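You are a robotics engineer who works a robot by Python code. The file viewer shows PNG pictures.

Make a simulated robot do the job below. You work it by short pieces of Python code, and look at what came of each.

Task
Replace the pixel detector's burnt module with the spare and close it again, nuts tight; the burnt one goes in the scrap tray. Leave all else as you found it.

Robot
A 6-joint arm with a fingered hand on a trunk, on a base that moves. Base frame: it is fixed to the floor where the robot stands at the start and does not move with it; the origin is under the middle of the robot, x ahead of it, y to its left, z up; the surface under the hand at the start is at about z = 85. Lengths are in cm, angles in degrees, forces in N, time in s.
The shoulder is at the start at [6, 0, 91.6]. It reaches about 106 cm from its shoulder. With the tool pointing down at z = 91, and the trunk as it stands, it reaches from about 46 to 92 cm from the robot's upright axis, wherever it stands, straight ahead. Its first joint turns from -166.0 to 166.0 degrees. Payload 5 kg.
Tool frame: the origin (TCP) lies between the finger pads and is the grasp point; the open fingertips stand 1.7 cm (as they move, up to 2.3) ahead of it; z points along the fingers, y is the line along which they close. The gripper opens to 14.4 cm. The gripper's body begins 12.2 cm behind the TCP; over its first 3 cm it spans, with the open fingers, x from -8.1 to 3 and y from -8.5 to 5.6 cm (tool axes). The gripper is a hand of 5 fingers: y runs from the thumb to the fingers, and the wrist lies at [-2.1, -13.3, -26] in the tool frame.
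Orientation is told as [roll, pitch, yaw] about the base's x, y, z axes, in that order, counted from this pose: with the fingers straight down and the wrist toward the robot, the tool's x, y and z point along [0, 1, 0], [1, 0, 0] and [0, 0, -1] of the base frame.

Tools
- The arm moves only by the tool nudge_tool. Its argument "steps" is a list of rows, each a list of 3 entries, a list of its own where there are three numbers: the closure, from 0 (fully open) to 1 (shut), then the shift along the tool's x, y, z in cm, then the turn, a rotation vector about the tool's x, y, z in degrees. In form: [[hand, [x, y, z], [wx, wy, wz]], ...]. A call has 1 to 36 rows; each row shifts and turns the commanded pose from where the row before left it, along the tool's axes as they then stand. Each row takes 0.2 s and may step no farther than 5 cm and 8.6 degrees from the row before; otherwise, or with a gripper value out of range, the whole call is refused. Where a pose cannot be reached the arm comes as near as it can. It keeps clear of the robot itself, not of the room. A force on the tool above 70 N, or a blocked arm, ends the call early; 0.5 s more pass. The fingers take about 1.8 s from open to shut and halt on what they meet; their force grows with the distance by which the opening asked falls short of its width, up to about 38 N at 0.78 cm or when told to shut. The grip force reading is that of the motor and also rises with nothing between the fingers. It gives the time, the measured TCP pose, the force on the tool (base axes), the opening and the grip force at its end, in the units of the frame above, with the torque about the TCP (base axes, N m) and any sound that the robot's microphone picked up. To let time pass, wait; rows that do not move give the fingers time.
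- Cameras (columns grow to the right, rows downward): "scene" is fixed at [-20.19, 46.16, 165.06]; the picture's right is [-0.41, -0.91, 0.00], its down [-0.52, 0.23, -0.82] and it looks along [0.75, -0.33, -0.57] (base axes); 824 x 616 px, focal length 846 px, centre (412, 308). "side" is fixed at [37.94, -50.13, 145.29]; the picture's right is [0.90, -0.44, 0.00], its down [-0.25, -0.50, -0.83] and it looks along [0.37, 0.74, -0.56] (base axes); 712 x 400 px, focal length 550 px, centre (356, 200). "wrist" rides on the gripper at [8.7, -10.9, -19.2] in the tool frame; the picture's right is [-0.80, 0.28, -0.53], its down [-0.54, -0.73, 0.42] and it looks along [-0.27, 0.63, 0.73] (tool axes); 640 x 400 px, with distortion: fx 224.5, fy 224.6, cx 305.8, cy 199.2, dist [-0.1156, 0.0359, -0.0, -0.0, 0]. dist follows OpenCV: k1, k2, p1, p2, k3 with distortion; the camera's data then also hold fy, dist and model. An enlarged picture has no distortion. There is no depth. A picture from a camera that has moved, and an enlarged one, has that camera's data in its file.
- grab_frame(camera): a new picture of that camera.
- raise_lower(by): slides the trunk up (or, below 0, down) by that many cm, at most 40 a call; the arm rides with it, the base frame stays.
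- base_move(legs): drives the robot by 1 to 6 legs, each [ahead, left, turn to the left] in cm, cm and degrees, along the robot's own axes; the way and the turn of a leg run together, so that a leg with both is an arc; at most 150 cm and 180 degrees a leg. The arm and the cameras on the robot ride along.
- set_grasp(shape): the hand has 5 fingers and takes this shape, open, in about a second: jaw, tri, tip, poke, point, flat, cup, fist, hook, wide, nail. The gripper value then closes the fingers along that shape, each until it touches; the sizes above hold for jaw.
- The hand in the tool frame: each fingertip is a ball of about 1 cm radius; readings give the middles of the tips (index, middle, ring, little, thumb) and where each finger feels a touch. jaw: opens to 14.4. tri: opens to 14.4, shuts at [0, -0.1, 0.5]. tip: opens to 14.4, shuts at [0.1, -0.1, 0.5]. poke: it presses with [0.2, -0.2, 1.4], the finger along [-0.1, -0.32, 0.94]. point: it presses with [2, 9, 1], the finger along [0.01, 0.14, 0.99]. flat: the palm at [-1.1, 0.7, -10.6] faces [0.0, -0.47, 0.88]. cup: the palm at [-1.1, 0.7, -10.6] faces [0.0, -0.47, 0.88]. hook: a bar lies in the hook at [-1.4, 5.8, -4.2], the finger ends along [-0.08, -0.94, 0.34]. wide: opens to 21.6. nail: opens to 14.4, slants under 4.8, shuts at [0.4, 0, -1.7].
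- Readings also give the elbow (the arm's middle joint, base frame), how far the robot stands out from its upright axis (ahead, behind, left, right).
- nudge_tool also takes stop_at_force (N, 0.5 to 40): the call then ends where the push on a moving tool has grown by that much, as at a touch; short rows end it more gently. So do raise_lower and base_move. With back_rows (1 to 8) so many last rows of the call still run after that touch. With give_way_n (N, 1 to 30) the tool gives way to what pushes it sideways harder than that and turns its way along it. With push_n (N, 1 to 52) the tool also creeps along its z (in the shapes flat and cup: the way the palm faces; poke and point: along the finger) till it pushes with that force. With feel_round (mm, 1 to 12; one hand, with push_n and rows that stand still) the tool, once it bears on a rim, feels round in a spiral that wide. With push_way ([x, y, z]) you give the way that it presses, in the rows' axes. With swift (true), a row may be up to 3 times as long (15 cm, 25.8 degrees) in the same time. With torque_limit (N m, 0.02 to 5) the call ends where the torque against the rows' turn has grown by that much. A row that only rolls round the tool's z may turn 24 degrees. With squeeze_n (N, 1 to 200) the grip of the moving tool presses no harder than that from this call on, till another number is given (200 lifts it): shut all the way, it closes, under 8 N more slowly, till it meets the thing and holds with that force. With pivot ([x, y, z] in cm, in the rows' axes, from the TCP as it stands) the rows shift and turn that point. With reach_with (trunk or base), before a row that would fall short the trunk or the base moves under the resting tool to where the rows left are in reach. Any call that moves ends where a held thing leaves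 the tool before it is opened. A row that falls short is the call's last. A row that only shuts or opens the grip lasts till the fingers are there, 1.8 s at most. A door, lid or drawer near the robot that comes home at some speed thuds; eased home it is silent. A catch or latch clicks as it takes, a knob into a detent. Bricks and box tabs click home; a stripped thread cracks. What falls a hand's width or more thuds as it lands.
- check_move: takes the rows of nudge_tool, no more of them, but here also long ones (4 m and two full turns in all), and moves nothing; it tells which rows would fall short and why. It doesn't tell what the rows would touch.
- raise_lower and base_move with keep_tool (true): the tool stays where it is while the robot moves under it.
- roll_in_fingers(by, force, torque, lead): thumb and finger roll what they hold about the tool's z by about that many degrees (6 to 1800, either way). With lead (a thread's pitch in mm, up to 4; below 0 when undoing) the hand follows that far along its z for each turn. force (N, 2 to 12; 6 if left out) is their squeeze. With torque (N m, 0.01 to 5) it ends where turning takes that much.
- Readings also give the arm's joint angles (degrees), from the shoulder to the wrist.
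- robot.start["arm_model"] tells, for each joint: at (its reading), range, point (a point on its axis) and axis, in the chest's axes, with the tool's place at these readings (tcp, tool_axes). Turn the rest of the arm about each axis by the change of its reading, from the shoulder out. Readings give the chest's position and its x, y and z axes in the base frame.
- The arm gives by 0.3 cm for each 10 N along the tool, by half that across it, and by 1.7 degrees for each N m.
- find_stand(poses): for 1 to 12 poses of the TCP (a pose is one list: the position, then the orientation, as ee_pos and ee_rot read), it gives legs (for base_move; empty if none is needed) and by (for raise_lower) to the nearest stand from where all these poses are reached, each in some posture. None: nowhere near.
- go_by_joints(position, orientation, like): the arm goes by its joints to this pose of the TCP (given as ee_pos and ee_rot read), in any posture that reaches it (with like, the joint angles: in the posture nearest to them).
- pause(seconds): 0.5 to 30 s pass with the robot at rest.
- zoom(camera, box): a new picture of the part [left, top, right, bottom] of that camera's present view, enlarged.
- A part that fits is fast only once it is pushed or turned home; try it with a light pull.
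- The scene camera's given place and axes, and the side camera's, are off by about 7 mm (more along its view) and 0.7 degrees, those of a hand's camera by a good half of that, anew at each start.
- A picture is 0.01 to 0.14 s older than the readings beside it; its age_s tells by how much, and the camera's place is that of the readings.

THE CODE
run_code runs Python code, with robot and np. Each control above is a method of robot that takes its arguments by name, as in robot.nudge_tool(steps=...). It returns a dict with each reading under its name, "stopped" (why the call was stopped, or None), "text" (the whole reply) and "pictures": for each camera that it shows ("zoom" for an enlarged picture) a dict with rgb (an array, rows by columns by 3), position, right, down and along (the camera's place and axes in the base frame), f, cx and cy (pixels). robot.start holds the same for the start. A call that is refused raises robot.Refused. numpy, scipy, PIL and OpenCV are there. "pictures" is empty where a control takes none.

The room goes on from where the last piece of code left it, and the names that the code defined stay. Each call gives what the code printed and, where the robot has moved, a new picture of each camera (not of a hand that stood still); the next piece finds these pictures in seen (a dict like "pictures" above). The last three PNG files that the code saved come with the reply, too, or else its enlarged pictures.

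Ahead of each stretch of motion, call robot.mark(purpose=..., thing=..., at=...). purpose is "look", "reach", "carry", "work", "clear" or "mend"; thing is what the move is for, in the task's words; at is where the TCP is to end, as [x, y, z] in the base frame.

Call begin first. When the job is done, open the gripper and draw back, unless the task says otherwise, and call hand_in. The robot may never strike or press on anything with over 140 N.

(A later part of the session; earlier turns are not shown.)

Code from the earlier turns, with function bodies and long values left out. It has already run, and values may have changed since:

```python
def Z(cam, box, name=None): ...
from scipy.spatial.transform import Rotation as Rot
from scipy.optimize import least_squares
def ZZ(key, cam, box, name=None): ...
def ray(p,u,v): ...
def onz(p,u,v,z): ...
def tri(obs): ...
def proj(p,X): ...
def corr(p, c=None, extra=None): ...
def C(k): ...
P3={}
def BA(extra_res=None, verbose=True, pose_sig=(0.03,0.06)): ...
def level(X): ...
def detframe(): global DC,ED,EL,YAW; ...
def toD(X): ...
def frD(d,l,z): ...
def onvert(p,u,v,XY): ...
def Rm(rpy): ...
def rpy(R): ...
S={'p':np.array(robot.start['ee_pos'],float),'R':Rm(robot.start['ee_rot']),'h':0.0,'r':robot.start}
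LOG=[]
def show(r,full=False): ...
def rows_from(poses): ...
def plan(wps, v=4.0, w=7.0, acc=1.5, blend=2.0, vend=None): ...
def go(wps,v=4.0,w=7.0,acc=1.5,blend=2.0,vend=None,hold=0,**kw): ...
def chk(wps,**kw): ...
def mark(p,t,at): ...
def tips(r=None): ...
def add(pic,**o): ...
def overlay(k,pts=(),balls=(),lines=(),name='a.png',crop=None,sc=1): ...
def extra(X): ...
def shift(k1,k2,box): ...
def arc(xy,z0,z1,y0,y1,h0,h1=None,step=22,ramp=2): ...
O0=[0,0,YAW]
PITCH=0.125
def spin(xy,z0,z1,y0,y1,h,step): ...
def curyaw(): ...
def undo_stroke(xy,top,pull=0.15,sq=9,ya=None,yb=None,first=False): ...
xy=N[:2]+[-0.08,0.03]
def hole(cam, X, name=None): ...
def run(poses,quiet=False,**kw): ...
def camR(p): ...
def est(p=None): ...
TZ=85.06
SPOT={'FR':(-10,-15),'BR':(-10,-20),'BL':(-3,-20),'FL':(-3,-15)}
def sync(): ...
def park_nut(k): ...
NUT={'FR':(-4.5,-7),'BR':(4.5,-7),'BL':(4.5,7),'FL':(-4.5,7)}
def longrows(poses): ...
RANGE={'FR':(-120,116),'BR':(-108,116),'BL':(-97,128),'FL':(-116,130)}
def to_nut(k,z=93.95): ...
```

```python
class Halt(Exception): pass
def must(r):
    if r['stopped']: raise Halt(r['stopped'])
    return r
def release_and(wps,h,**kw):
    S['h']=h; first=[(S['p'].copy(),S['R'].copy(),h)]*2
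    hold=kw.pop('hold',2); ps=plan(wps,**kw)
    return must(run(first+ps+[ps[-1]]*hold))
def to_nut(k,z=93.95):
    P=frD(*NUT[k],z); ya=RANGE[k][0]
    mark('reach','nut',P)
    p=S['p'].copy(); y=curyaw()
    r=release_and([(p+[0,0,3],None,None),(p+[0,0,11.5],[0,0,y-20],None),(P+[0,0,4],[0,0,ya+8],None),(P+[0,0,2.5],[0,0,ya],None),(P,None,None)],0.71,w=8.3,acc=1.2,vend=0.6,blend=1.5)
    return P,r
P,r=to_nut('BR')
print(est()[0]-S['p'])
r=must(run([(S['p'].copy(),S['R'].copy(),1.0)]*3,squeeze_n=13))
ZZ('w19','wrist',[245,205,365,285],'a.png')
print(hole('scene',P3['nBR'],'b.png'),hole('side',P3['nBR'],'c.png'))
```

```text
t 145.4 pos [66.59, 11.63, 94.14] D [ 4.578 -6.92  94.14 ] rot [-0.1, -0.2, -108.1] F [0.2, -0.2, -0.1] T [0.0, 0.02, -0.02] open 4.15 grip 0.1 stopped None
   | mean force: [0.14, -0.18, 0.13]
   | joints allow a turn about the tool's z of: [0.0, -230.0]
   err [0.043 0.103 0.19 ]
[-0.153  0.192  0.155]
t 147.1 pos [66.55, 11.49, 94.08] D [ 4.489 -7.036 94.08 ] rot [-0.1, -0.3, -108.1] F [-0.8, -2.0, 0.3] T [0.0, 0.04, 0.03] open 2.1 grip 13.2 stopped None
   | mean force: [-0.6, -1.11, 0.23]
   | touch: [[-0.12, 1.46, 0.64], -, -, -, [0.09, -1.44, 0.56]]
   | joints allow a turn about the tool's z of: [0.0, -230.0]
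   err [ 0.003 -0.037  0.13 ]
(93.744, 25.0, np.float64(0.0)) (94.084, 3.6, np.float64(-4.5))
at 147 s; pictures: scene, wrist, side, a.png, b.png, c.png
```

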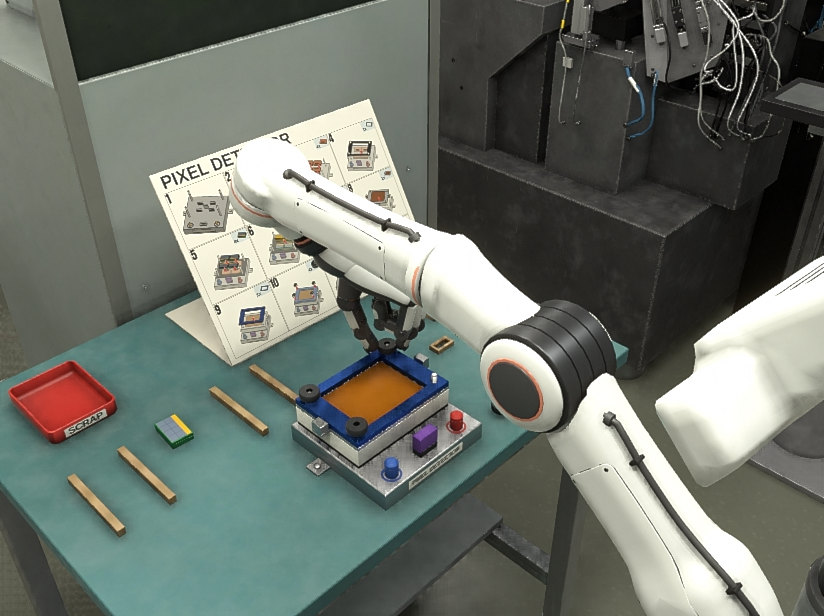

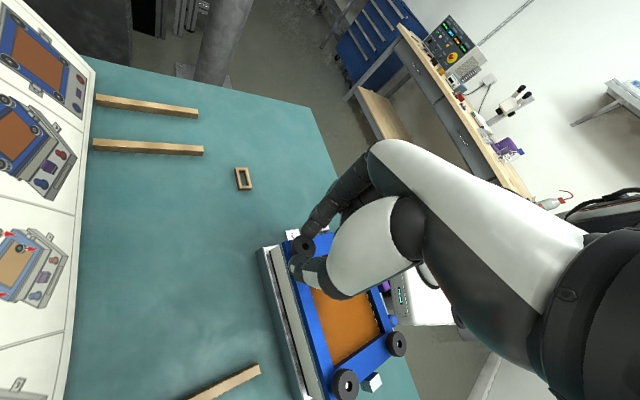

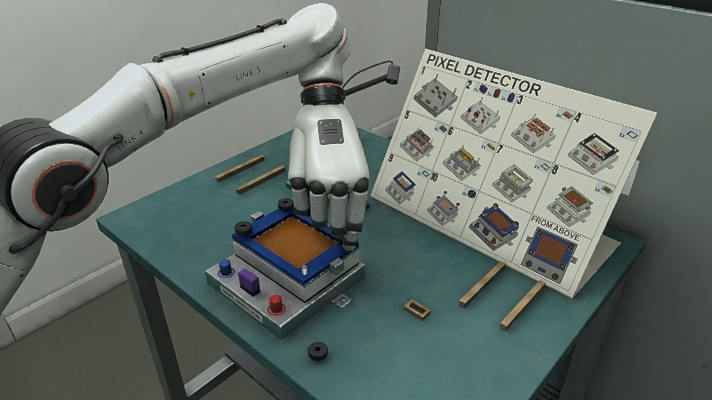

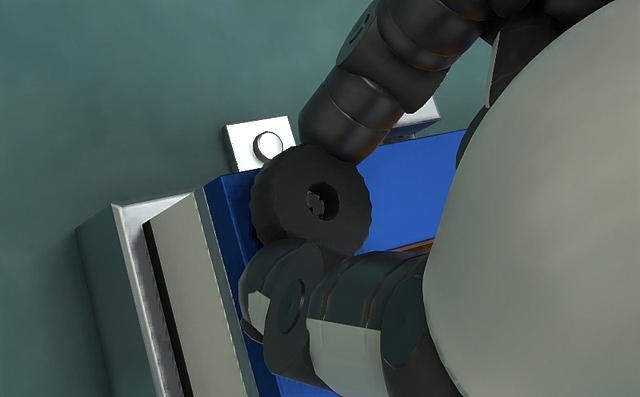

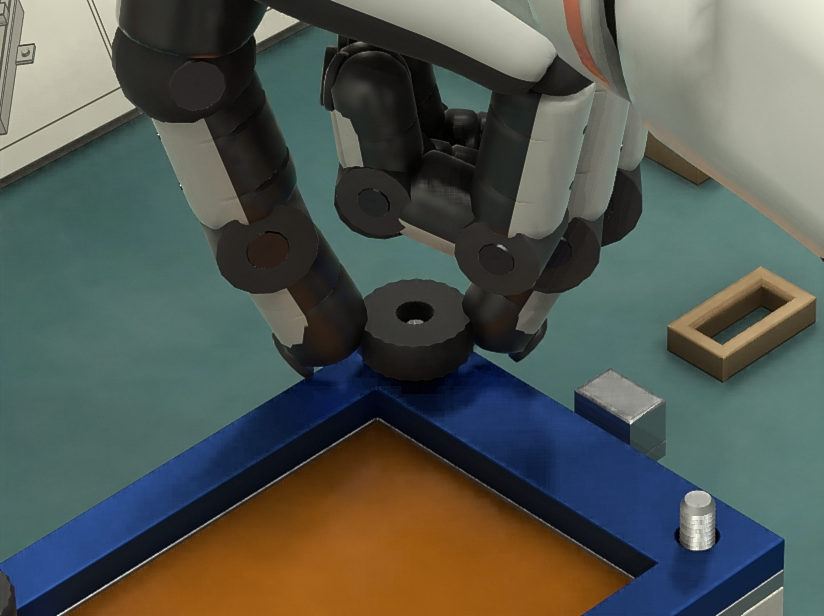

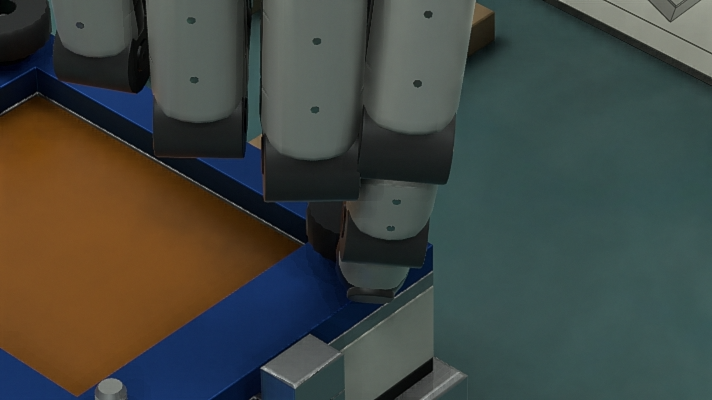

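```python
S['p']=S['p']+[0,0.06,0.14]
def turn_grip(xy,z0,z1,y0,y1,pull=0.0,step=11,hold=0,**kw):
    ps=spin(xy,z0,z1,y0,y1,1.0,step)
    d=S['p']-np.r_[xy,z0]      # take up a small offset over the first rows
    ps=[(q+d*max(0,1-(i+1)/5.),Q,h) for i,(q,Q,h) in enumerate(ps)]
    for i in range(4): ps[-4+i]=(ps[-4+i][0]+[0,0,pull*(i+1)/4],ps[-4+i][1],1.0)
    kw.setdefault('stop_at_force',25)
    return run(ps+[ps[-1]]*hold,quiet=True,**kw)
def regrip(xy,z,y,sq=9,h=0.72):
    ps=[(S['p'].copy(),S['R'].copy(),h)]
    back=spin(xy,z,z,curyaw(),y,h,15); d=S['p']-np.r_[xy,z]
    back=[(q+d*max(0,1-(i+1)/6.),Q,h) for i,(q,Q,h) in enumerate(back)]
    must(run(ps+back+[back[-1]],quiet=True))
    return must(run([(S['p'].copy(),S['R'].copy(),1.0)],quiet=True,squeeze_n=sq))
def nut_top(k,guess):
    X=frD(*NUT[k],guess); a=hole('scene',X,'a.png'); b=hole('side',X,'b.png')
    v=[x[0]+o for x,o in ((a,-0.02),(b,0.02)) if x[1]>15]
    return (float(np.mean(v)) if v else None),a,b
def undo(k,top=93.727,n0=0):
    xy=frD(*NUT[k],0)[:2]; ya,yb=RANGE[k]; mark('work','nut',frD(*NUT[k],94.5))
    for i in range(n0,9):
        z=max(93.95,top+0.08); a,b=ya,yb
        if top>93.727+0.43: a,b=-75,45
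        if i>0: regrip(xy,z,a)
        rise=PITCH*(b-a)/360; pull=0.22 if top+rise>93.727+0.44 else 0
        r=must(turn_grip(xy,z,z+rise,a,b,pull,hold=3 if pull else 0))
        t,ha,hb=nut_top(k,top+rise+pull/2)
        print(i,'t',r['clock'],'err',r['err'],'F',r.get('mean force',r['force']),'expect %.3f'%(top+rise),'seen',t,ha[1],hb[1])
        if pull and t is not None and t>top+rise+0.07: return True
        if pull and t is None and r['mean force'][2]>-0.8: return None
        if t is not None and t<top+rise-0.06: print('slip?'); return False
        top=top+rise
    return False
print(undo('BR'))
```

```text
0 t 152.1 err [ 0.273  0.023 -0.058] F [-0.7, 0.7, 2.0] expect 93.805 seen 93.7865 16.6 15.4
1 t 164.6 err [-0.177  0.143 -0.088] F [-10.0, 2.3, 0.9] expect 93.883 seen 93.877 14.7 16.3
t 174.8 pos [66.62, 11.16, 93.93] D [ 4.433 -7.368 93.93 ] rot [-0.1, -0.5, -101.6] F [-0.5, -4.0, 0.0] T [-0.01, -0.02, 0.01] open 1.0 grip 8.7 stopped stopped in row 3: the force on the tool changed by as much as was asked; the commanded pose now lies on the row's line, as far along as the tool got
   | touch: [[0.21, 0.94, 0.73], -, -, -, [0.02, -1.73, 0.39]]
   | joints allow a turn about the tool's z of: [10.0, -220.0]
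   | stopped in row 3: the force on the tool changed by as much as was asked; the commanded pose now lies on the row's line, as far along as the tool got
   err [ 0.073 -0.367 -0.11 ]
Traceback (most recent call last):
  File "code39", line 35, in <module>
    print(undo('BR'))
          ~~~~^^^^^^
  File "code39", line 27, in undo
    r=must(turn_grip(xy,z,z+rise,a,b,pull,hold=3 if pull else 0))
  File "code38", line 4, in must
    if r['stopped']: raise Halt(r['stopped'])
                     ^^^^^^^^^^^^^^^^^^^^^^^^
Halt: stopped in row 3: the force on the tool changed by as much as was asked; the commanded pose now lies on the row's line, as far along as the tool got
at 175 s; pictures: scene, wrist, side, a.png, b.png
```

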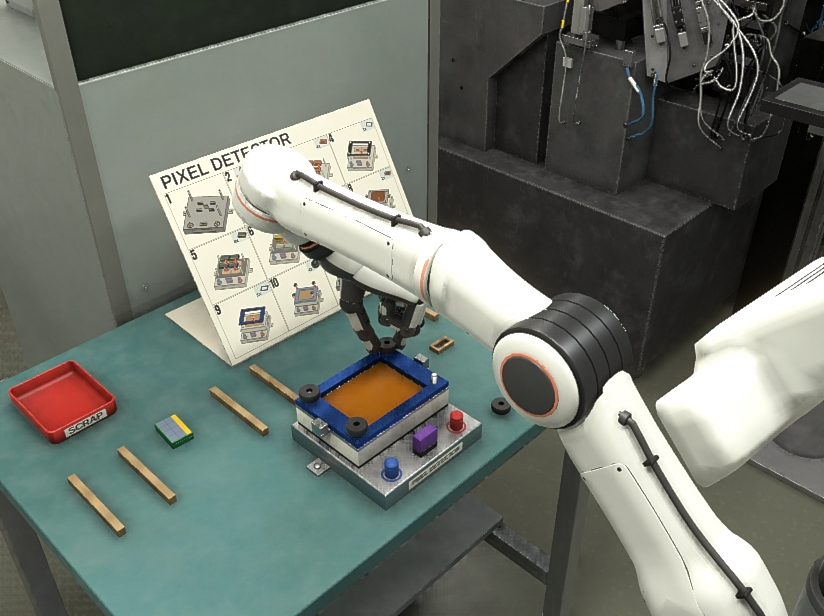

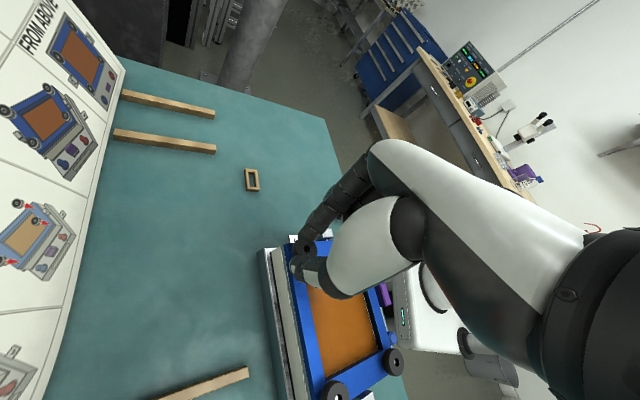

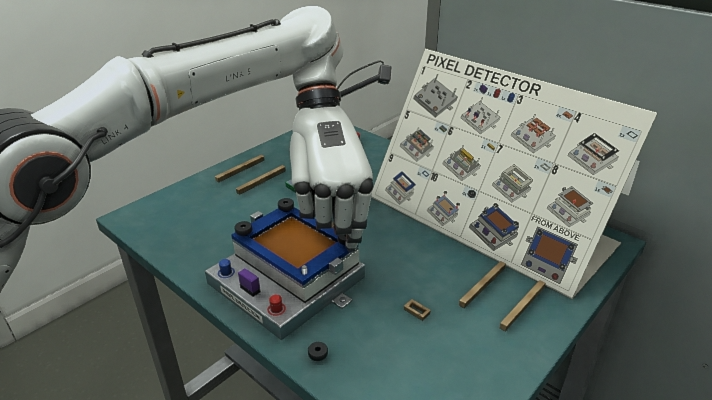

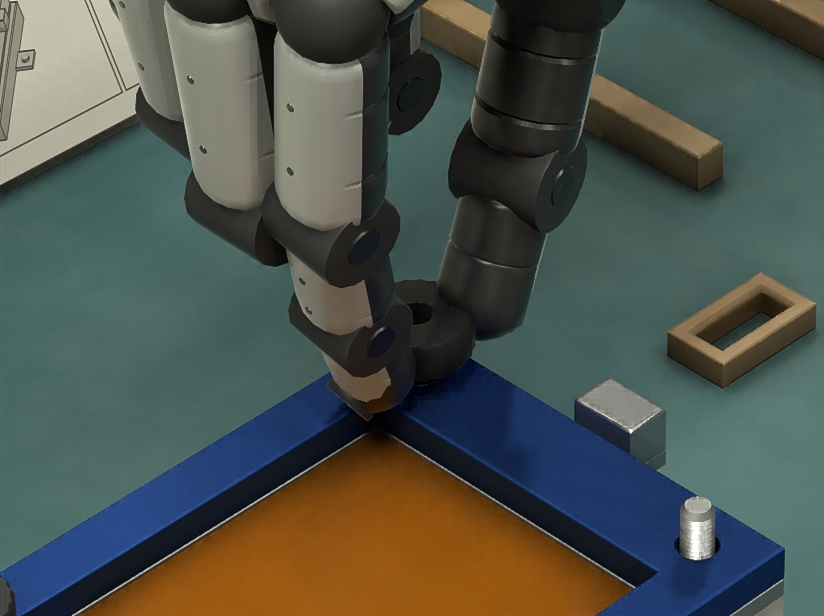

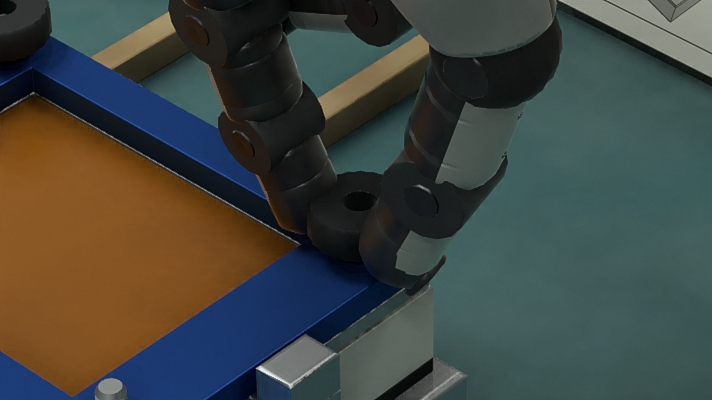

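```python
for L in LOG[-10:]: print(L['clock'],L['ee_pos'],L['ee_rot'],L['force'],L['joint angles'],L['trunk travel left (down, up)'],L['opening'])
AM=robot.start['arm_model']
def FK(q,chest=None):
    Rr=np.eye(3); t=np.zeros(3); pts=[]
    for i in range(7):
        a=np.array(AM['axis'][i]); p=np.array(AM['point'][i]); pts.append(Rr@p+t)
        if np.linalg.norm(a)<0.5: continue
        Ri=Rot.from_rotvec(a/np.linalg.norm(a)*np.radians(q[i]-AM['at'][i])).as_matrix()
        t=Rr@(p-Ri@p)+t; Rr=Rr@Ri
    c=np.array(S['r']['chest position']) if chest is None else chest
    return Rr@np.array(AM['tcp'])+t+c, Rr@np.array(AM['tool_axes']).T, np.array(pts)+c
def IK(p,R,q0):
    idx=[0,1,3,4,5,6]
    def f(x):
        q=np.zeros(7); q[idx]=x; a,A,_=FK(q); return np.r_[a-p,30*Rot.from_matrix(A@R.T).as_rotvec()]
    s=least_squares(f,np.array(q0)[idx]); q=np.zeros(7); q[idx]=s.x; return q
print(FK(S['r']['joint angles'])[0],S['r']['ee_pos'])
def jpath(k,ys):
    q=np.array([-1.6,-6.7,0.0,104.8,1.3,55.8,-42.0]); P=frD(*NUT[k],94); i0=np.argmin(abs(ys-YAW)); out={}
    for rng in (range(i0,len(ys)),range(i0,-1,-1)):
        qq=q
        for i in rng: qq=IK(P,Rm([0,0,ys[i]]),qq); out[i]=qq
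    return np.array([out[i] for i in range(len(ys))])
ys=np.arange(-120,131,10.)
for k in ['BR','BL']:
    Q=jpath(k,ys); print(k)
    for i in range(1,len(ys)-1):
        e=FK((Q[i-1]+Q[i+1])/2)[0]-FK(Q[i])[0]
        print(ys[i],np.round(Q[i],0),'dq',np.round(np.abs(Q[i+1]-Q[i-1]).max()/2,1),'chord',np.round(e,2))
```

```text
138.5 [55.96, -1.19, 86.73] [0.2, -0.2, 21.6] [0.1, 0.3, 1.0] [12.1, -5.5, 0.0, 121.4, 22.9, 42.9, -67.5] [-32.5, 26.5] 2.82
145.4 [66.59, 11.63, 94.14] [-0.1, -0.2, -108.1] [0.2, -0.2, -0.1] [-21.7, 41.5, 0.0, 47.3, -92.5, 150.3, 60.8] [-32.5, 26.5] 4.15
147.1 [66.55, 11.49, 94.08] [-0.1, -0.3, -108.1] [-0.8, -2.0, 0.3] [-21.7, 41.4, 0.0, 47.6, -92.4, 150.1, 61.0] [-32.5, 26.5] 2.1
152.1 [66.82, 11.55, 93.97] [-0.6, -0.2, 116.2] [-0.7, 0.7, 2.0] [-0.3, 43.8, 0.0, 43.7, -16.3, 136.1, -161.2] [-32.5, 26.5] 2.06
157.5 [66.79, 11.41, 93.82] [0.2, 0.0, -108.1] [0.8, -0.5, -0.9] [-21.5, 41.1, 0.0, 48.5, -90.4, 147.9, 63.2] [-32.5, 26.5] 3.99
159.6 [66.79, 11.08, 93.85] [0.3, -0.2, -108.0] [5.1, -5.1, 1.0] [-21.4, 41.2, 0.0, 48.2, -91.0, 148.2, 62.7] [-32.5, 26.5] 1.28
164.6 [66.37, 11.67, 93.94] [-0.2, -0.3, 116.3] [-10.0, 2.3, 0.9] [-0.3, 43.6, 0.0, 44.2, -16.5, 136.4, -161.4] [-32.5, 26.5] 1.0
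171.3 [66.61, 11.57, 93.67] [0.0, 0.2, -107.7] [-0.7, 0.2, 0.0] [-21.6, 41.2, 0.0, 48.4, -90.4, 148.1, 62.8] [-32.5, 26.5] 4.22
173.6 [66.59, 11.31, 94.01] [0.1, -0.2, -107.7] [-0.8, -6.4, 2.5] [-21.5, 41.1, 0.0, 48.3, -91.1, 148.4, 62.2] [-32.5, 26.5] 1.26
174.8 [66.62, 11.16, 93.93] [-0.1, -0.5, -101.6] [-0.5, -4.0, 0.0] [-22.0, 37.9, 0.0, 53.4, -85.5, 139.2, 65.3] [-32.5, 26.5] 1.0
[66.653 11.147 94.204] [66.62, 11.16, 93.93]
BR
-110.0 [-21.  42.   0.  46. -94. 153.  60.] dq 21.7 chord [-1.27 -1.    0.56]
-100.0 [-22.  37.   0.  55. -84. 137.  67.] dq 14.4 chord [-0.17 -0.49  0.31]
-90.0 [-23.  32.   0.  63. -77. 124.  68.] dq 11.9 chord [-0.   -0.33  0.18]
-80.0 [-23.  28.   0.  70. -73. 113.  68.] dq 10.8 chord [ 0.05 -0.25  0.12]
-70.0 [-23.  23.   0.  76. -69. 102.  66.] dq 10.2 chord [ 0.07 -0.19  0.07]
-60.0 [-23.  19.   0.  82. -65.  92.  63.] dq 9.8 chord [ 0.07 -0.14  0.03]
-50.0 [-22.  15.   0.  87. -61.  83.  59.] dq 9.5 chord [ 0.04 -0.09 -0.03]
-40.0 [-21.  12.   0.  91. -57.  73.  53.] dq 9.0 chord [-0.01 -0.03 -0.09]
-30.0 [-19.  10.   0.  94. -51.  64.  46.] dq 9.0 chord [-0.09  0.05 -0.16]
-20.0 [-17.   7.   0.  97. -44.  57.  35.] dq 11.8 chord [-0.2   0.12 -0.23]
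-10.0 [-14.   6.   0.  98. -34.  50.  22.] dq 15.1 chord [-0.3   0.16 -0.28]
0.0 [-11.   6.   0.  99. -23.  46.   5.] dq 18.1 chord [-0.35  0.1  -0.3 ]
10.0 [ -8.   6.   0.  99. -10.  45. -14.] dq 19.5 chord [-0.33 -0.03 -0.29]
20.0 [ -6.   7.   0.  97.   1.  47. -34.] dq 19.0 chord [-0.27 -0.13 -0.28]
30.0 [ -3.   9.   0.  95.   9.  52. -52.] dq 17.0 chord [-0.2  -0.15 -0.24]
40.0 [ -1.  11.   0.  92.  14.  59. -68.] dq 14.9 chord [-0.13 -0.11 -0.18]
50.0 [  0.  14.   0.  88.  15.  67. -82.] dq 13.1 chord [-0.07 -0.06 -0.13]
60.0 [  1.  18.   0.  83.  15.  75. -94.] dq 11.9 chord [-0.03 -0.03 -0.08]
70.0 [   2.   22.    0.   78.   13.   85. -106.] dq 11.2 chord [-0.01 -0.02 -0.05]
80.0 [   2.   26.    0.   72.    9.   94. -117.] dq 11.0 chord [-0.01 -0.03 -0.03]
90.0 [   2.   31.    0.   65.    4.  105. -128.] dq 11.3 chord [-0.01 -0.07 -0.03]
100.0 [   1.   35.    0.   58.   -2.  116. -139.] dq 12.2 chord [-0.04 -0.14 -0.03]
110.0 [   0.   40.    0.   49.  -10.  128. -152.] dq 14.3 chord [-0.11 -0.31 -0.03]
120.0 [  -1.   46.    0.   40.  -22.  143. -168.] dq 23.5 chord [-0.83 -1.1   0.05]
BL
-110.0 [ -33.   44.    0.   44. -115.  180.   46.] dq 12.6 chord [-0.57 -0.47 -0.04]
-100.0 [-34.  41.   0.  48. -94. 155.  62.] dq 20.6 chord [-0.95 -1.15  0.48]
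-90.0 [-35.  36.   0.  56. -84. 139.  68.] dq 14.3 chord [-0.09 -0.52  0.3 ]
-80.0 [-36.  31.   0.  64. -78. 126.  70.] dq 11.8 chord [ 0.05 -0.32  0.18]
-70.0 [-37.  27.   0.  70. -74. 115.  70.] dq 10.7 chord [ 0.1  -0.23  0.12]
-60.0 [-37.  23.   0.  77. -70. 105.  68.] dq 10.2 chord [ 0.11 -0.18  0.08]
-50.0 [-37.  19.   0.  82. -66.  95.  65.] dq 9.8 chord [ 0.1  -0.13  0.04]
-40.0 [-36.  15.   0.  87. -63.  85.  61.] dq 9.5 chord [ 0.07 -0.09 -0.01]
-30.0 [-35.  12.   0.  92. -58.  76.  56.] dq 9.1 chord [ 0.02 -0.04 -0.07]
-20.0 [-33.   9.   0.  95. -53.  67.  49.] dq 8.6 chord [-0.07  0.01 -0.14]
-10.0 [-31.   6.   0.  98. -46.  59.  39.] dq 10.9 chord [-0.19  0.06 -0.21]
0.0 [-28.   5.   0. 100. -38.  52.  27.] dq 14.2 chord [-0.3   0.09 -0.27]
10.0 [-25.   4.   0. 101. -26.  47.  11.] dq 17.4 chord [-0.37  0.05 -0.3 ]
20.0 [-22.   4.   0. 101. -14.  45.  -8.] dq 19.5 chord [-0.35 -0.06 -0.3 ]
30.0 [-20.   5.   0. 100.  -2.  46. -28.] dq 19.5 chord [-0.27 -0.18 -0.29]
40.0 [-17.   6.   0.  98.   7.  50. -47.] dq 17.8 chord [-0.19 -0.21 -0.26]
50.0 [-15.   9.   0.  95.  13.  56. -64.] dq 15.6 chord [-0.12 -0.16 -0.2 ]
60.0 [-13.  12.   0.  92.  15.  64. -78.] dq 13.7 chord [-0.07 -0.09 -0.14]
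70.0 [-12.  15.   0.  87.  16.  72. -91.] dq 12.3 chord [-0.04 -0.05 -0.09]
80.0 [ -11.   19.    0.   82.   14.   81. -103.] dq 11.4 chord [-0.02 -0.02 -0.06]
90.0 [ -11.   23.    0.   77.   11.   91. -114.] dq 11.0 chord [-0.01 -0.02 -0.04]
100.0 [ -11.   27.    0.   70.    6.  100. -125.] dq 11.0 chord [-0.01 -0.05 -0.03]
110.0 [ -12.   32.    0.   64.    1.  111. -136.] dq 11.6 chord [-0.01 -0.11 -0.03]
120.0 [ -12.   36.    0.   56.   -7.  122. -148.] dq 12.9 chord [-0.03 -0.22 -0.04]
at 175 s; pictures: none, as the robot has not moved
```

```python
YS=np.arange(-130,141,5.); CH={}
for k in NUT:
    Q=jpath(k,YS); c=np.array([np.linalg.norm(FK((Q[i-1]+Q[i+1])/2)[0]-FK(Q[i])[0])*4 for i in range(1,len(YS)-1)])
    CH[k]=np.r_[c[0],c,c[-1]]; ok=YS[CH[k]<0.62]; print(k,ok.min(),ok.max())
CUR={'k':'BR'}
def spin(xy,z0,z1,y0,y1,h,step):
    tol=0.3 if step<=11 else 0.7
    n=max(int(abs(y1-y0)/0.5),2); y=np.linspace(y0,y1,n); s=abs(y-y0); L=s[-1]
    v=np.minimum(step,10*np.sqrt(tol/np.interp(y,YS,CH[CUR['k']])))
    a=3.0 if step<=11 else 4.0
    v=np.minimum(v,np.minimum(np.sqrt(2*a*(s+0.2)),np.sqrt(2*a*(L-s+0.2))))
    t=np.r_[0,np.cumsum(np.diff(s)*2/(v[1:]+v[:-1]))]; N=int(np.ceil(t[-1])); f=np.interp(np.linspace(0,t[-1],N+1)[1:],t,s)/L
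    return [(np.array([xy[0],xy[1],z0+(z1-z0)*u]),Rm([0,0,y0+(y1-y0)*u]),h) for u in f]
RANGE={'FR':(-112,114),'BR':(-99,111),'BL':(-89,123),'FL':(-106,128)}
print(len(spin(xy,94,94,-99,111,1,11)),len(spin(xy,94,94,111,-99,1,15)))
def turn_grip(xy,z0,z1,y0,y1,pull=0.0,step=11,hold=0,**kw):
    ps=spin(xy,z0,z1,y0,y1,1.0,step)
    d=S['p']-np.r_[xy,z0]; dR=Rot.from_matrix(S['R']@Rm([0,0,y0]).T).as_rotvec()
    ps=[(q+d*max(0,1-(i+1)/4.),Rot.from_rotvec(dR*max(0,1-(i+1)/3.)).as_matrix()@Q,h) for i,(q,Q,h) in enumerate(ps)]
    for i in range(3): ps[-3+i]=(ps[-3+i][0]+[0,0,pull*(i+1)/3],ps[-3+i][1],1.0)
    kw.setdefault('stop_at_force',30)
    return run(ps+[ps[-1]]*hold,quiet=True,**kw)
def regrip(xy,z,y,sq=9,h=0.72):
    ps=[(S['p'].copy(),S['R'].copy(),h)]
    back=spin(xy,z,z,curyaw(),y,h,15); d=S['p']-np.r_[xy,z]; dR=Rot.from_matrix(S['R']@Rm([0,0,curyaw()]).T).as_rotvec()
    back=[(q+d*max(0,1-(i+1)/2.),Rot.from_rotvec(dR*max(0,1-(i+1)/2.)).as_matrix()@Q,h) for i,(q,Q,h) in enumerate(back)]
    must(run(ps+back+[back[-1]],quiet=True))
    return must(run([(S['p'].copy(),S['R'].copy(),1.0)],quiet=True,squeeze_n=sq))
def undo(k,top=93.727):
    CUR['k']=k; xy=frD(*NUT[k],0)[:2]; ya,yb=RANGE[k]; mark('work','nut',frD(*NUT[k],94.5))
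    for i in range(9):
        z=max(93.95,top+0.1); a,b=ya,yb
        need=(93.727+0.515-top)/PITCH*360
        if need<yb-ya: 
            need=max(need,100); a=max(ya,30-need); b=a+need
        if i>0: regrip(xy,z,a)
        else: a=curyaw()
        rise=PITCH*(b-a)/360; pull=0.22 if top+rise>93.727+0.46 else 0
        r=must(turn_grip(xy,z,z+rise,a,b,pull,hold=3 if pull else 0))
        t,ha,hb=nut_top(k,top+rise+pull/2)
        print(i,'t',r['clock'],'err',r['err'],'F',r.get('mean force',r['force']),'open',r['opening'],'expect %.3f'%(top+rise),'seen',t,ha[1],hb[1])
        if pull and t is not None and t>top+rise+0.07: return True
        if pull and t is None and r['mean force'][2]>-0.8: return None
        if t is not None and t<top+rise-0.06: print('slip?'); return False
        top=top+rise
    return False
print(undo('BR',93.882))
```

```text
FR -130.0 140.0
BR -130.0 140.0
BL -130.0 130.0
FL -120.0 140.0
24 18
0 t 180.0 err [-0.037  0.223  0.144] F [-2.8, 3.3, 1.3] open 0.69 expect 93.956 seen 93.939 17.3 15.9
1 t 192.7 err [ 0.063  0.023 -0.069] F [-5.2, -3.1, 0.5] open 1.55 expect 94.029 seen 94.0275 22.1 15.8
2 t 206.6 err [-0.007  0.003 -0.192] F [-3.9, -1.9, 0.5] open 2.78 expect 94.102 seen 94.09700000000001 23.1 17.6
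3 t 219.2 err [-0.017  0.243 -0.325] F [-4.7, -0.5, 0.5] open 1.67 expect 94.175 seen 94.1735 22.3 15.9
4 t 233.4 err [ 0.143 -0.277 -0.542] F [-0.62, -3.56, -0.49] open 2.22 expect 94.242 seen 94.39200000000001 24.4 8.3
True
at 233 s; pictures: scene, wrist, side, a.png, b.png
```

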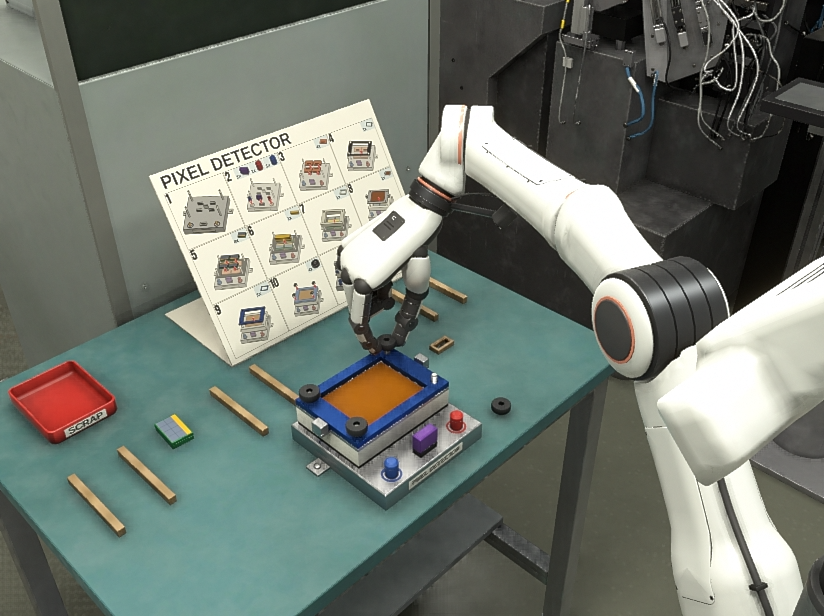

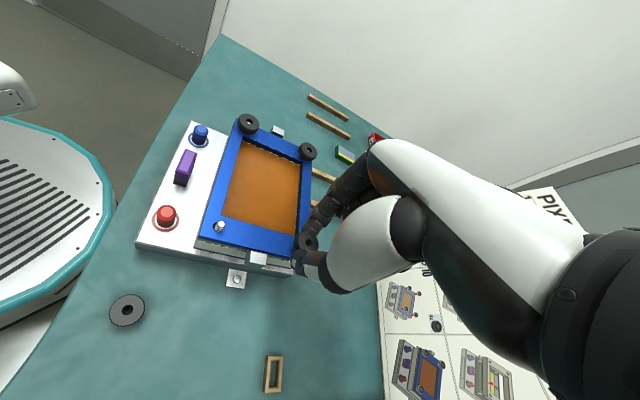

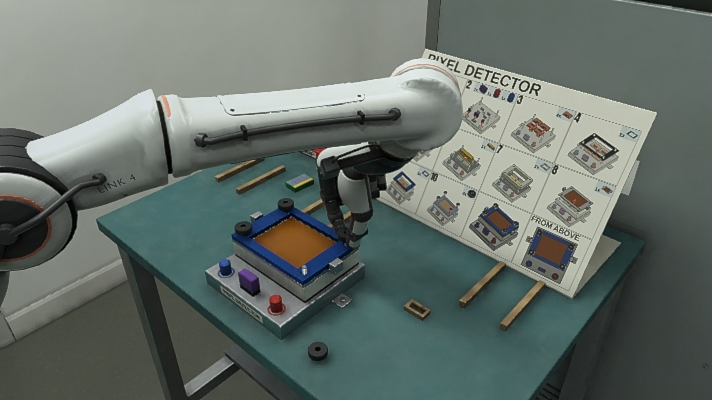

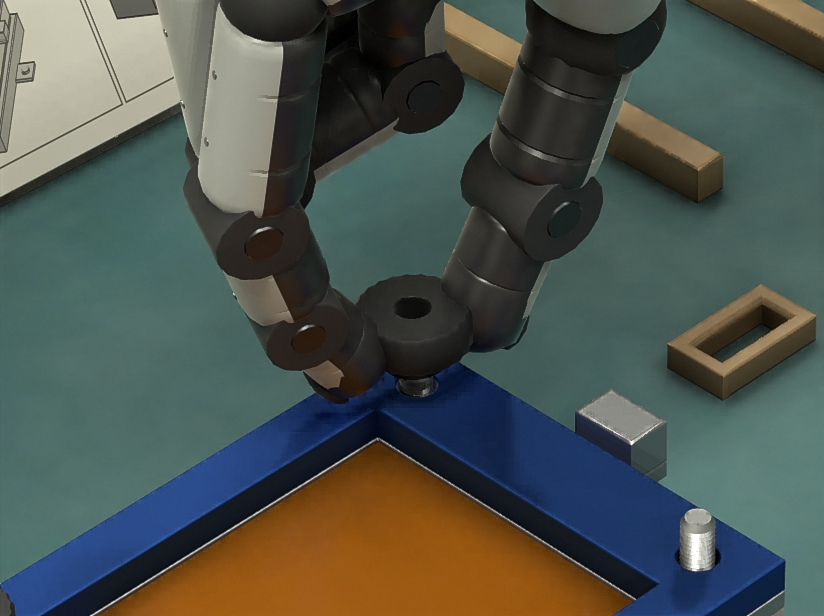

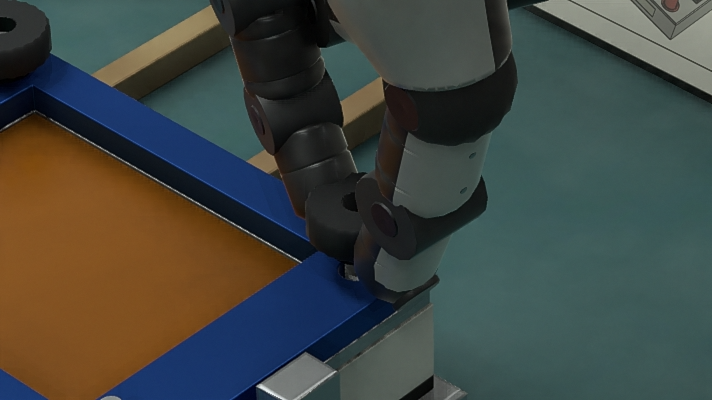

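```python
for L in LOG[-15:]: print(L['clock'],L['ee_pos'],L['err'],L['ee_rot'],L['force'],L['trunk travel left (down, up)'],L['chest position'],L['opening'])
print(est()[0],S['p'])
print(np.round(CH['BR'],2))
```

```text
173.6 [66.59, 11.31, 94.01] [ 0.043 -0.217  0.047] [0.1, -0.2, -107.7] [-0.8, -6.4, 2.5] [-32.5, 26.5] [0.17, 0.05, 91.64] 1.26
174.8 [66.62, 11.16, 93.93] [ 0.073 -0.367 -0.11 ] [-0.1, -0.5, -101.6] [-0.5, -4.0, 0.0] [-32.5, 26.5] [0.2, 0.08, 91.63] 1.0
180.0 [66.51, 11.75, 94.2] [-0.037  0.223  0.144] [-0.4, -0.1, 111.3] [-2.8, 3.3, 1.3] [-32.5, 26.5] [0.19, 0.07, 91.64] 0.69
186.1 [66.71, 11.52, 94.07] [ 0.163 -0.007  0.014] [0.3, 0.2, -98.9] [0.5, 0.1, 0.4] [-32.5, 26.5] [0.2, 0.1, 91.64] 4.02
187.6 [66.68, 11.48, 94.06] [ 0.133 -0.047  0.004] [0.2, 0.2, -98.9] [-1.9, -0.1, 0.8] [-32.5, 26.5] [0.19, 0.09, 91.63] 2.02
192.7 [66.61, 11.55, 94.06] [ 0.063  0.023 -0.069] [-0.6, -0.3, 110.9] [-5.2, -3.1, 0.5] [-32.5, 26.5] [0.22, 0.13, 91.67] 1.55
199.5 [66.76, 11.51, 93.97] [ 0.213 -0.017 -0.159] [0.1, 0.1, -98.8] [1.0, 0.1, 0.6] [-32.5, 26.5] [0.08, 0.03, 91.62] 4.15
201.4 [66.73, 11.49, 93.93] [ 0.183 -0.037 -0.199] [0.1, 0.1, -98.8] [0.0, -0.1, -0.2] [-32.5, 26.5] [0.09, 0.03, 91.61] 2.72
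206.6 [66.54, 11.53, 94.01] [-0.007  0.003 -0.192] [-0.5, -0.3, 111.0] [-3.9, -1.9, 0.5] [-32.5, 26.5] [0.24, 0.04, 91.54] 2.78
212.6 [66.58, 11.61, 93.96] [ 0.033  0.083 -0.242] [0.2, 0.4, -99.1] [0.3, -0.6, -0.2] [-32.5, 26.5] [0.16, 0.05, 91.52] 3.82
214.1 [66.69, 11.45, 93.92] [ 0.143 -0.077 -0.282] [0.1, 0.3, -98.9] [0.3, -2.5, -0.4] [-32.5, 26.5] [0.16, 0.03, 91.52] 2.07
219.2 [66.53, 11.77, 93.95] [-0.017  0.243 -0.325] [-0.5, -0.1, 110.7] [-4.7, -0.5, 0.5] [-32.5, 26.5] [0.15, 0.01, 91.53] 1.67
225.1 [66.53, 11.65, 94.04] [-0.017  0.123 -0.235] [0.0, 0.4, -98.8] [-1.0, -0.5, 0.1] [-32.5, 26.5] [0.15, 0.05, 91.53] 4.12
228.0 [66.52, 11.88, 93.89] [-0.027  0.353 -0.385] [-0.1, 0.4, -98.8] [-0.1, 2.8, 0.6] [-32.5, 26.5] [0.15, 0.07, 91.52] 2.38
233.4 [66.69, 11.25, 94.02] [ 0.143 -0.277 -0.542] [0.0, -0.1, 95.0] [0.5, -3.5, 0.9] [-32.5, 26.5] [0.03, 0.08, 91.57] 2.22
[66.713 11.268 93.969] [66.547 11.527 94.562]
[0.15 0.15 0.99 3.15 1.61 0.81 0.56 0.44 0.36 0.31 0.28 0.25 0.22 0.19 0.16 0.13 0.11 0.09 0.1  0.13 0.19 0.26 0.33 0.4  0.45 0.48 0.48 0.47 0.46 0.44 0.42
 0.39 0.35 0.3  0.25 0.2  0.15 0.12 0.09 0.07 0.05 0.04 0.04 0.05 0.07 0.1  0.15 0.21 0.3  0.46 0.82 2.73 3.31 0.14 0.14]
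at 233 s; pictures: none, as the robot has not moved
```

```python
print(S['r']['text'])
def meas():
    e=est(); r=S['r']
    return (np.array(r['ee_pos'],float)+e[0])/2, Rot.from_matrix([Rm(r['ee_rot']),e[1]]).mean().as_matrix()
def trim(g=0.7,dead=0.05,rot=True):
    p,R=meas(); f=np.array(S['r'].get('mean force',S['r']['force']))
    e=p-f*np.array([0.015,0.015,0.03])-S['p']
    S['p']=S['p']+g*np.sign(e)*np.maximum(abs(e)-dead*0,0)*(abs(e)>dead)
    w=Rot.from_matrix(R@S['R'].T).as_rotvec()
    if rot: S['R']=Rot.from_rotvec(0.4*w).as_matrix()@S['R']
    return np.round(e,2),np.round(np.degrees(w),2)
print(trim(g=1.0))
r=must(park_nut('BR'))
print(trim())
ZZ('w18','wrist',[245,205,365,285],'a.png')
ZZ('d12','side',[290,300,410,368],'c.png')
```

```text
clock: 233.4
ee_pos: [66.69, 11.25, 94.02]
ee_rot: [0.0, -0.1, 95.0]
force: [0.5, -3.5, 0.9]
mean force: [-0.62, -3.56, -0.49]
torque: [0.02, 0.04, 0.03]
opening: 2.22
grip_force: 8.7
shape: tip
fingertips: [[0.13, 1.9, 0.4], [-1.21, -0.29, -8.23], [-3.61, -0.64, -9.34], [-5.13, -0.76, -10.02], [-0.02, -1.64, 0.45]]
touch: [[0.1, 1.5, 0.38], -, -, -, [0.09, -1.06, 0.39]]
joint angles: [1.7, 33.1, 0.0, 60.8, 1.0, 110.7, -133.7]
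elbow: [28.59, -0.58, 119.37]
joints allow a turn about the tool's z of: [210.0, -20.0]
trunk travel left (down, up): [-32.5, 26.5]
robot x, y, heading: [0.21, 0.1, -0.0]
stands out: [76.6, 31.9, 31.9, 31.9]
chest position: [0.03, 0.08, 91.57]
chest axes: [[1.0, -0.0001, -0.0014], [0.0001, 1.0, -0.0003], [0.0014, 0.0003, 1.0]]
(array([ 0.16, -0.21, -0.55]), array([ 0.08, -0.06, -0.04]))
t 237.3 pos [57.67, -5.52, 86.99] D [-10.04  -19.569  86.99 ] rot [0.4, -0.1, 21.6] F [0.1, -0.2, 0.5] T [0.02, 0.01, 0.01] open 2.17 grip 8.6 stopped None
   | mean force: [0.07, 0.22, -0.35]
   | touch: [[0.11, 1.6, 0.43], -, -, -, [0.02, -0.93, 0.42]]
   | joints allow a turn about the tool's z of: [20.0, -90.0]
   err [-0.196  0.386  0.15 ]
(array([-0.21,  0.26,  0.07]), array([ 0.4 ,  0.06, -0.  ]))
at 237 s; pictures: scene, wrist, side, a.png, c.png
```

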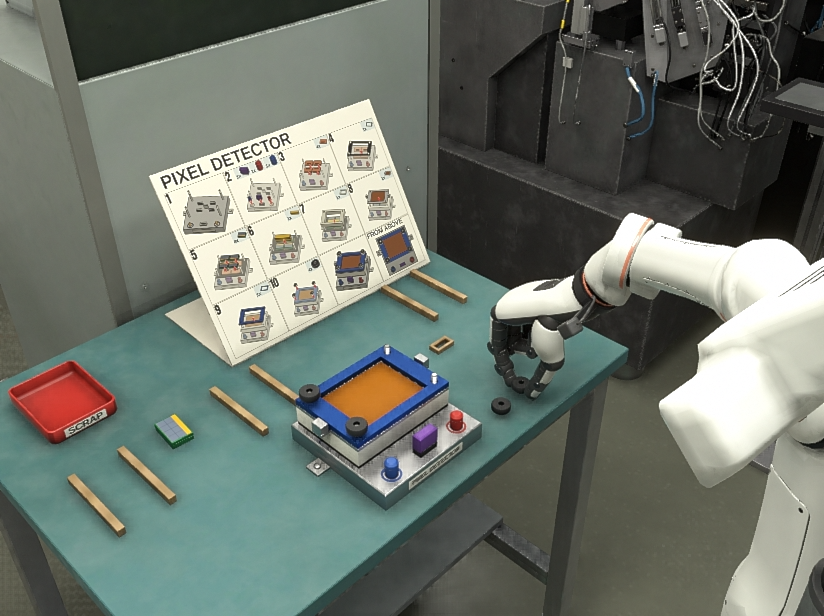

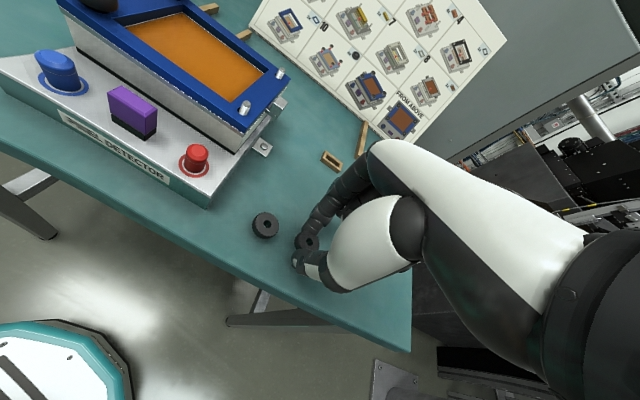

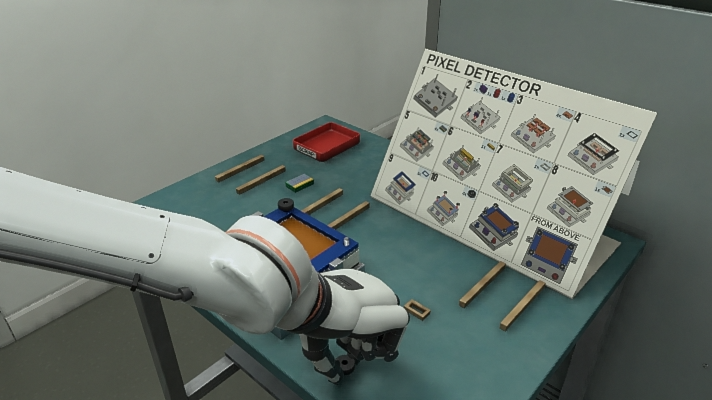

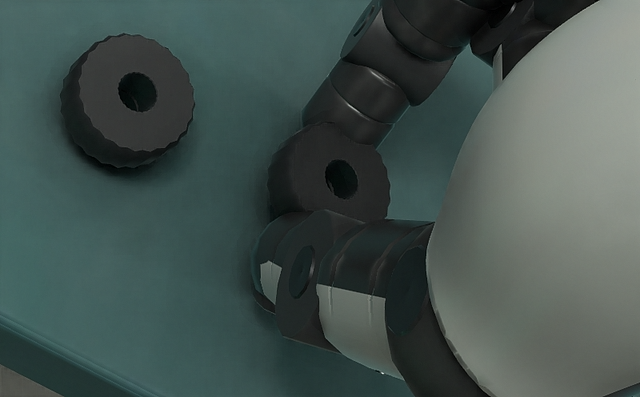

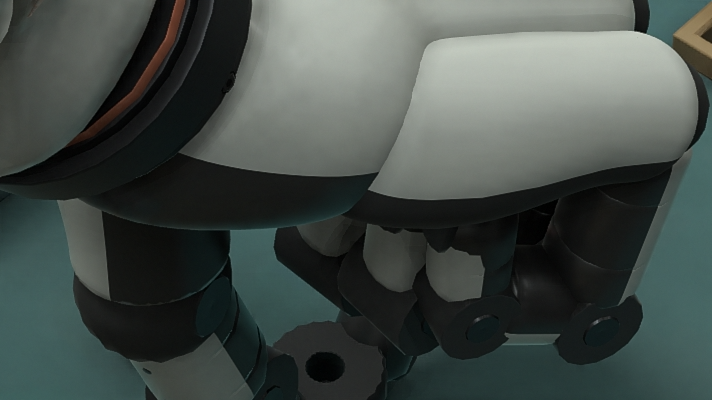

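```python
def grip_at(P,y,sq):
    e=trim(); q=(np.array(P,float),Rm([0,0,y]),1.0)
    r=must(run([(q[0],q[1],S['h']),q,q],quiet=True,squeeze_n=sq)); return e,r
def regrip(xy,z,y,sq=9,h=0.72):
    ps=[(S['p'].copy(),S['R'].copy(),h)]
    back=spin(xy,z,z,curyaw(),y,h,15); d=S['p']-np.r_[xy,z]; dR=Rot.from_matrix(S['R']@Rm([0,0,curyaw()]).T).as_rotvec()
    back=[(q+d*max(0,1-(i+1)/2.),Rot.from_rotvec(dR*max(0,1-(i+1)/2.)).as_matrix()@Q,h) for i,(q,Q,h) in enumerate(back)]
    must(run(ps+back+[back[-1]],quiet=True))
    p,_=meas(); e=p-S['p']
    if abs(e[2])>0.08: S['p'][2]+=0.7*e[2]
    S['p'][:2]+=0.3*e[:2]*(abs(e[:2])>0.1)
    q=(np.r_[xy,z],Rm([0,0,y]),1.0)
    r=must(run([q,q],quiet=True,squeeze_n=sq)); print('   regrip e',np.round(e,2),'F',r['force'],'open',r['opening'],'grip',r['grip_force'])
    return r
P,r=to_nut('BL')
print(grip_at(P,RANGE['BL'][0],12)[0],S['r']['force'],S['r']['opening'],S['r']['grip_force'])
print(undo('BL'))
```

```text
t 243.1 pos [61.31, 24.75, 94.11] D [ 4.511  7.222 94.11 ] rot [0.1, 0.2, -88.8] F [-0.4, -0.5, 0.3] T [-0.01, 0.03, 0.01] open 4.38 grip 0.0 stopped None
   | mean force: [0.38, 0.43, -0.02]
   | joints allow a turn about the tool's z of: [10.0, -220.0]
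   err [-0.071  0.211  0.16 ]
(array([-0.17,  0.22,  0.1 ]), array([ 0.15, -0.05,  0.21])) [-0.2, -2.3, 0.4] 2.09 12.5
0 t 250.2 err [-0.041  0.101 -0.044] F [-4.5, -1.8, 3.3] open 2.05 expect 93.801 seen 93.82400000000001 23.4 22.2
   regrip e [-0.07  0.02 -0.13] F [-1.7, -0.3, -0.1] open 2.12 grip 9.3
1 t 263.2 err [0.149 0.031 0.066] F [-3.6, -0.7, 1.1] open 2.14 expect 93.874 seen 93.90350000000001 23.5 21.8
   regrip e [ 0.09  0.01 -0.12] F [0.7, -3.7, -0.6] open 1.87 grip 9.1
t 272.6 pos [60.67, 23.75, 93.93] D [ 3.547  6.529 93.93 ] rot [-1.6, 0.2, -50.8] F [-6.4, -8.1, 2.4] T [-0.08, 0.05, -0.08] open 1.56 grip 9.5 stopped stopped in row 7: the force on the tool changed by as much as was asked; the commanded pose now lies on the row's line, as far along as the tool got
   | touch: [[0.41, 1.3, 0.92], -, -, -, [0.12, -1.27, 0.31]]
   | joints allow a turn about the tool's z of: [50.0, -180.0]
   | stopped in row 7: the force on the tool changed by as much as was asked; the commanded pose now lies on the row's line, as far along as the tool got
   err [-0.711 -0.789 -0.118]
Traceback (most recent call last):
  File "code44", line 18, in <module>
    print(undo('BL'))
          ~~~~^^^^^^
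  File "code41", line 40, in undo
    r=must(turn_grip(xy,z,z+rise,a,b,pull,hold=3 if pull else 0))
  File "code38", line 4, in must
    if r['stopped']: raise Halt(r['stopped'])
                     ^^^^^^^^^^^^^^^^^^^^^^^^
Halt: stopped in row 7: the force on the tool changed by as much as was asked; the commanded pose now lies on the row's line, as far along as the tool got
at 273 s; pictures: scene, wrist, side, a.png, b.png
```

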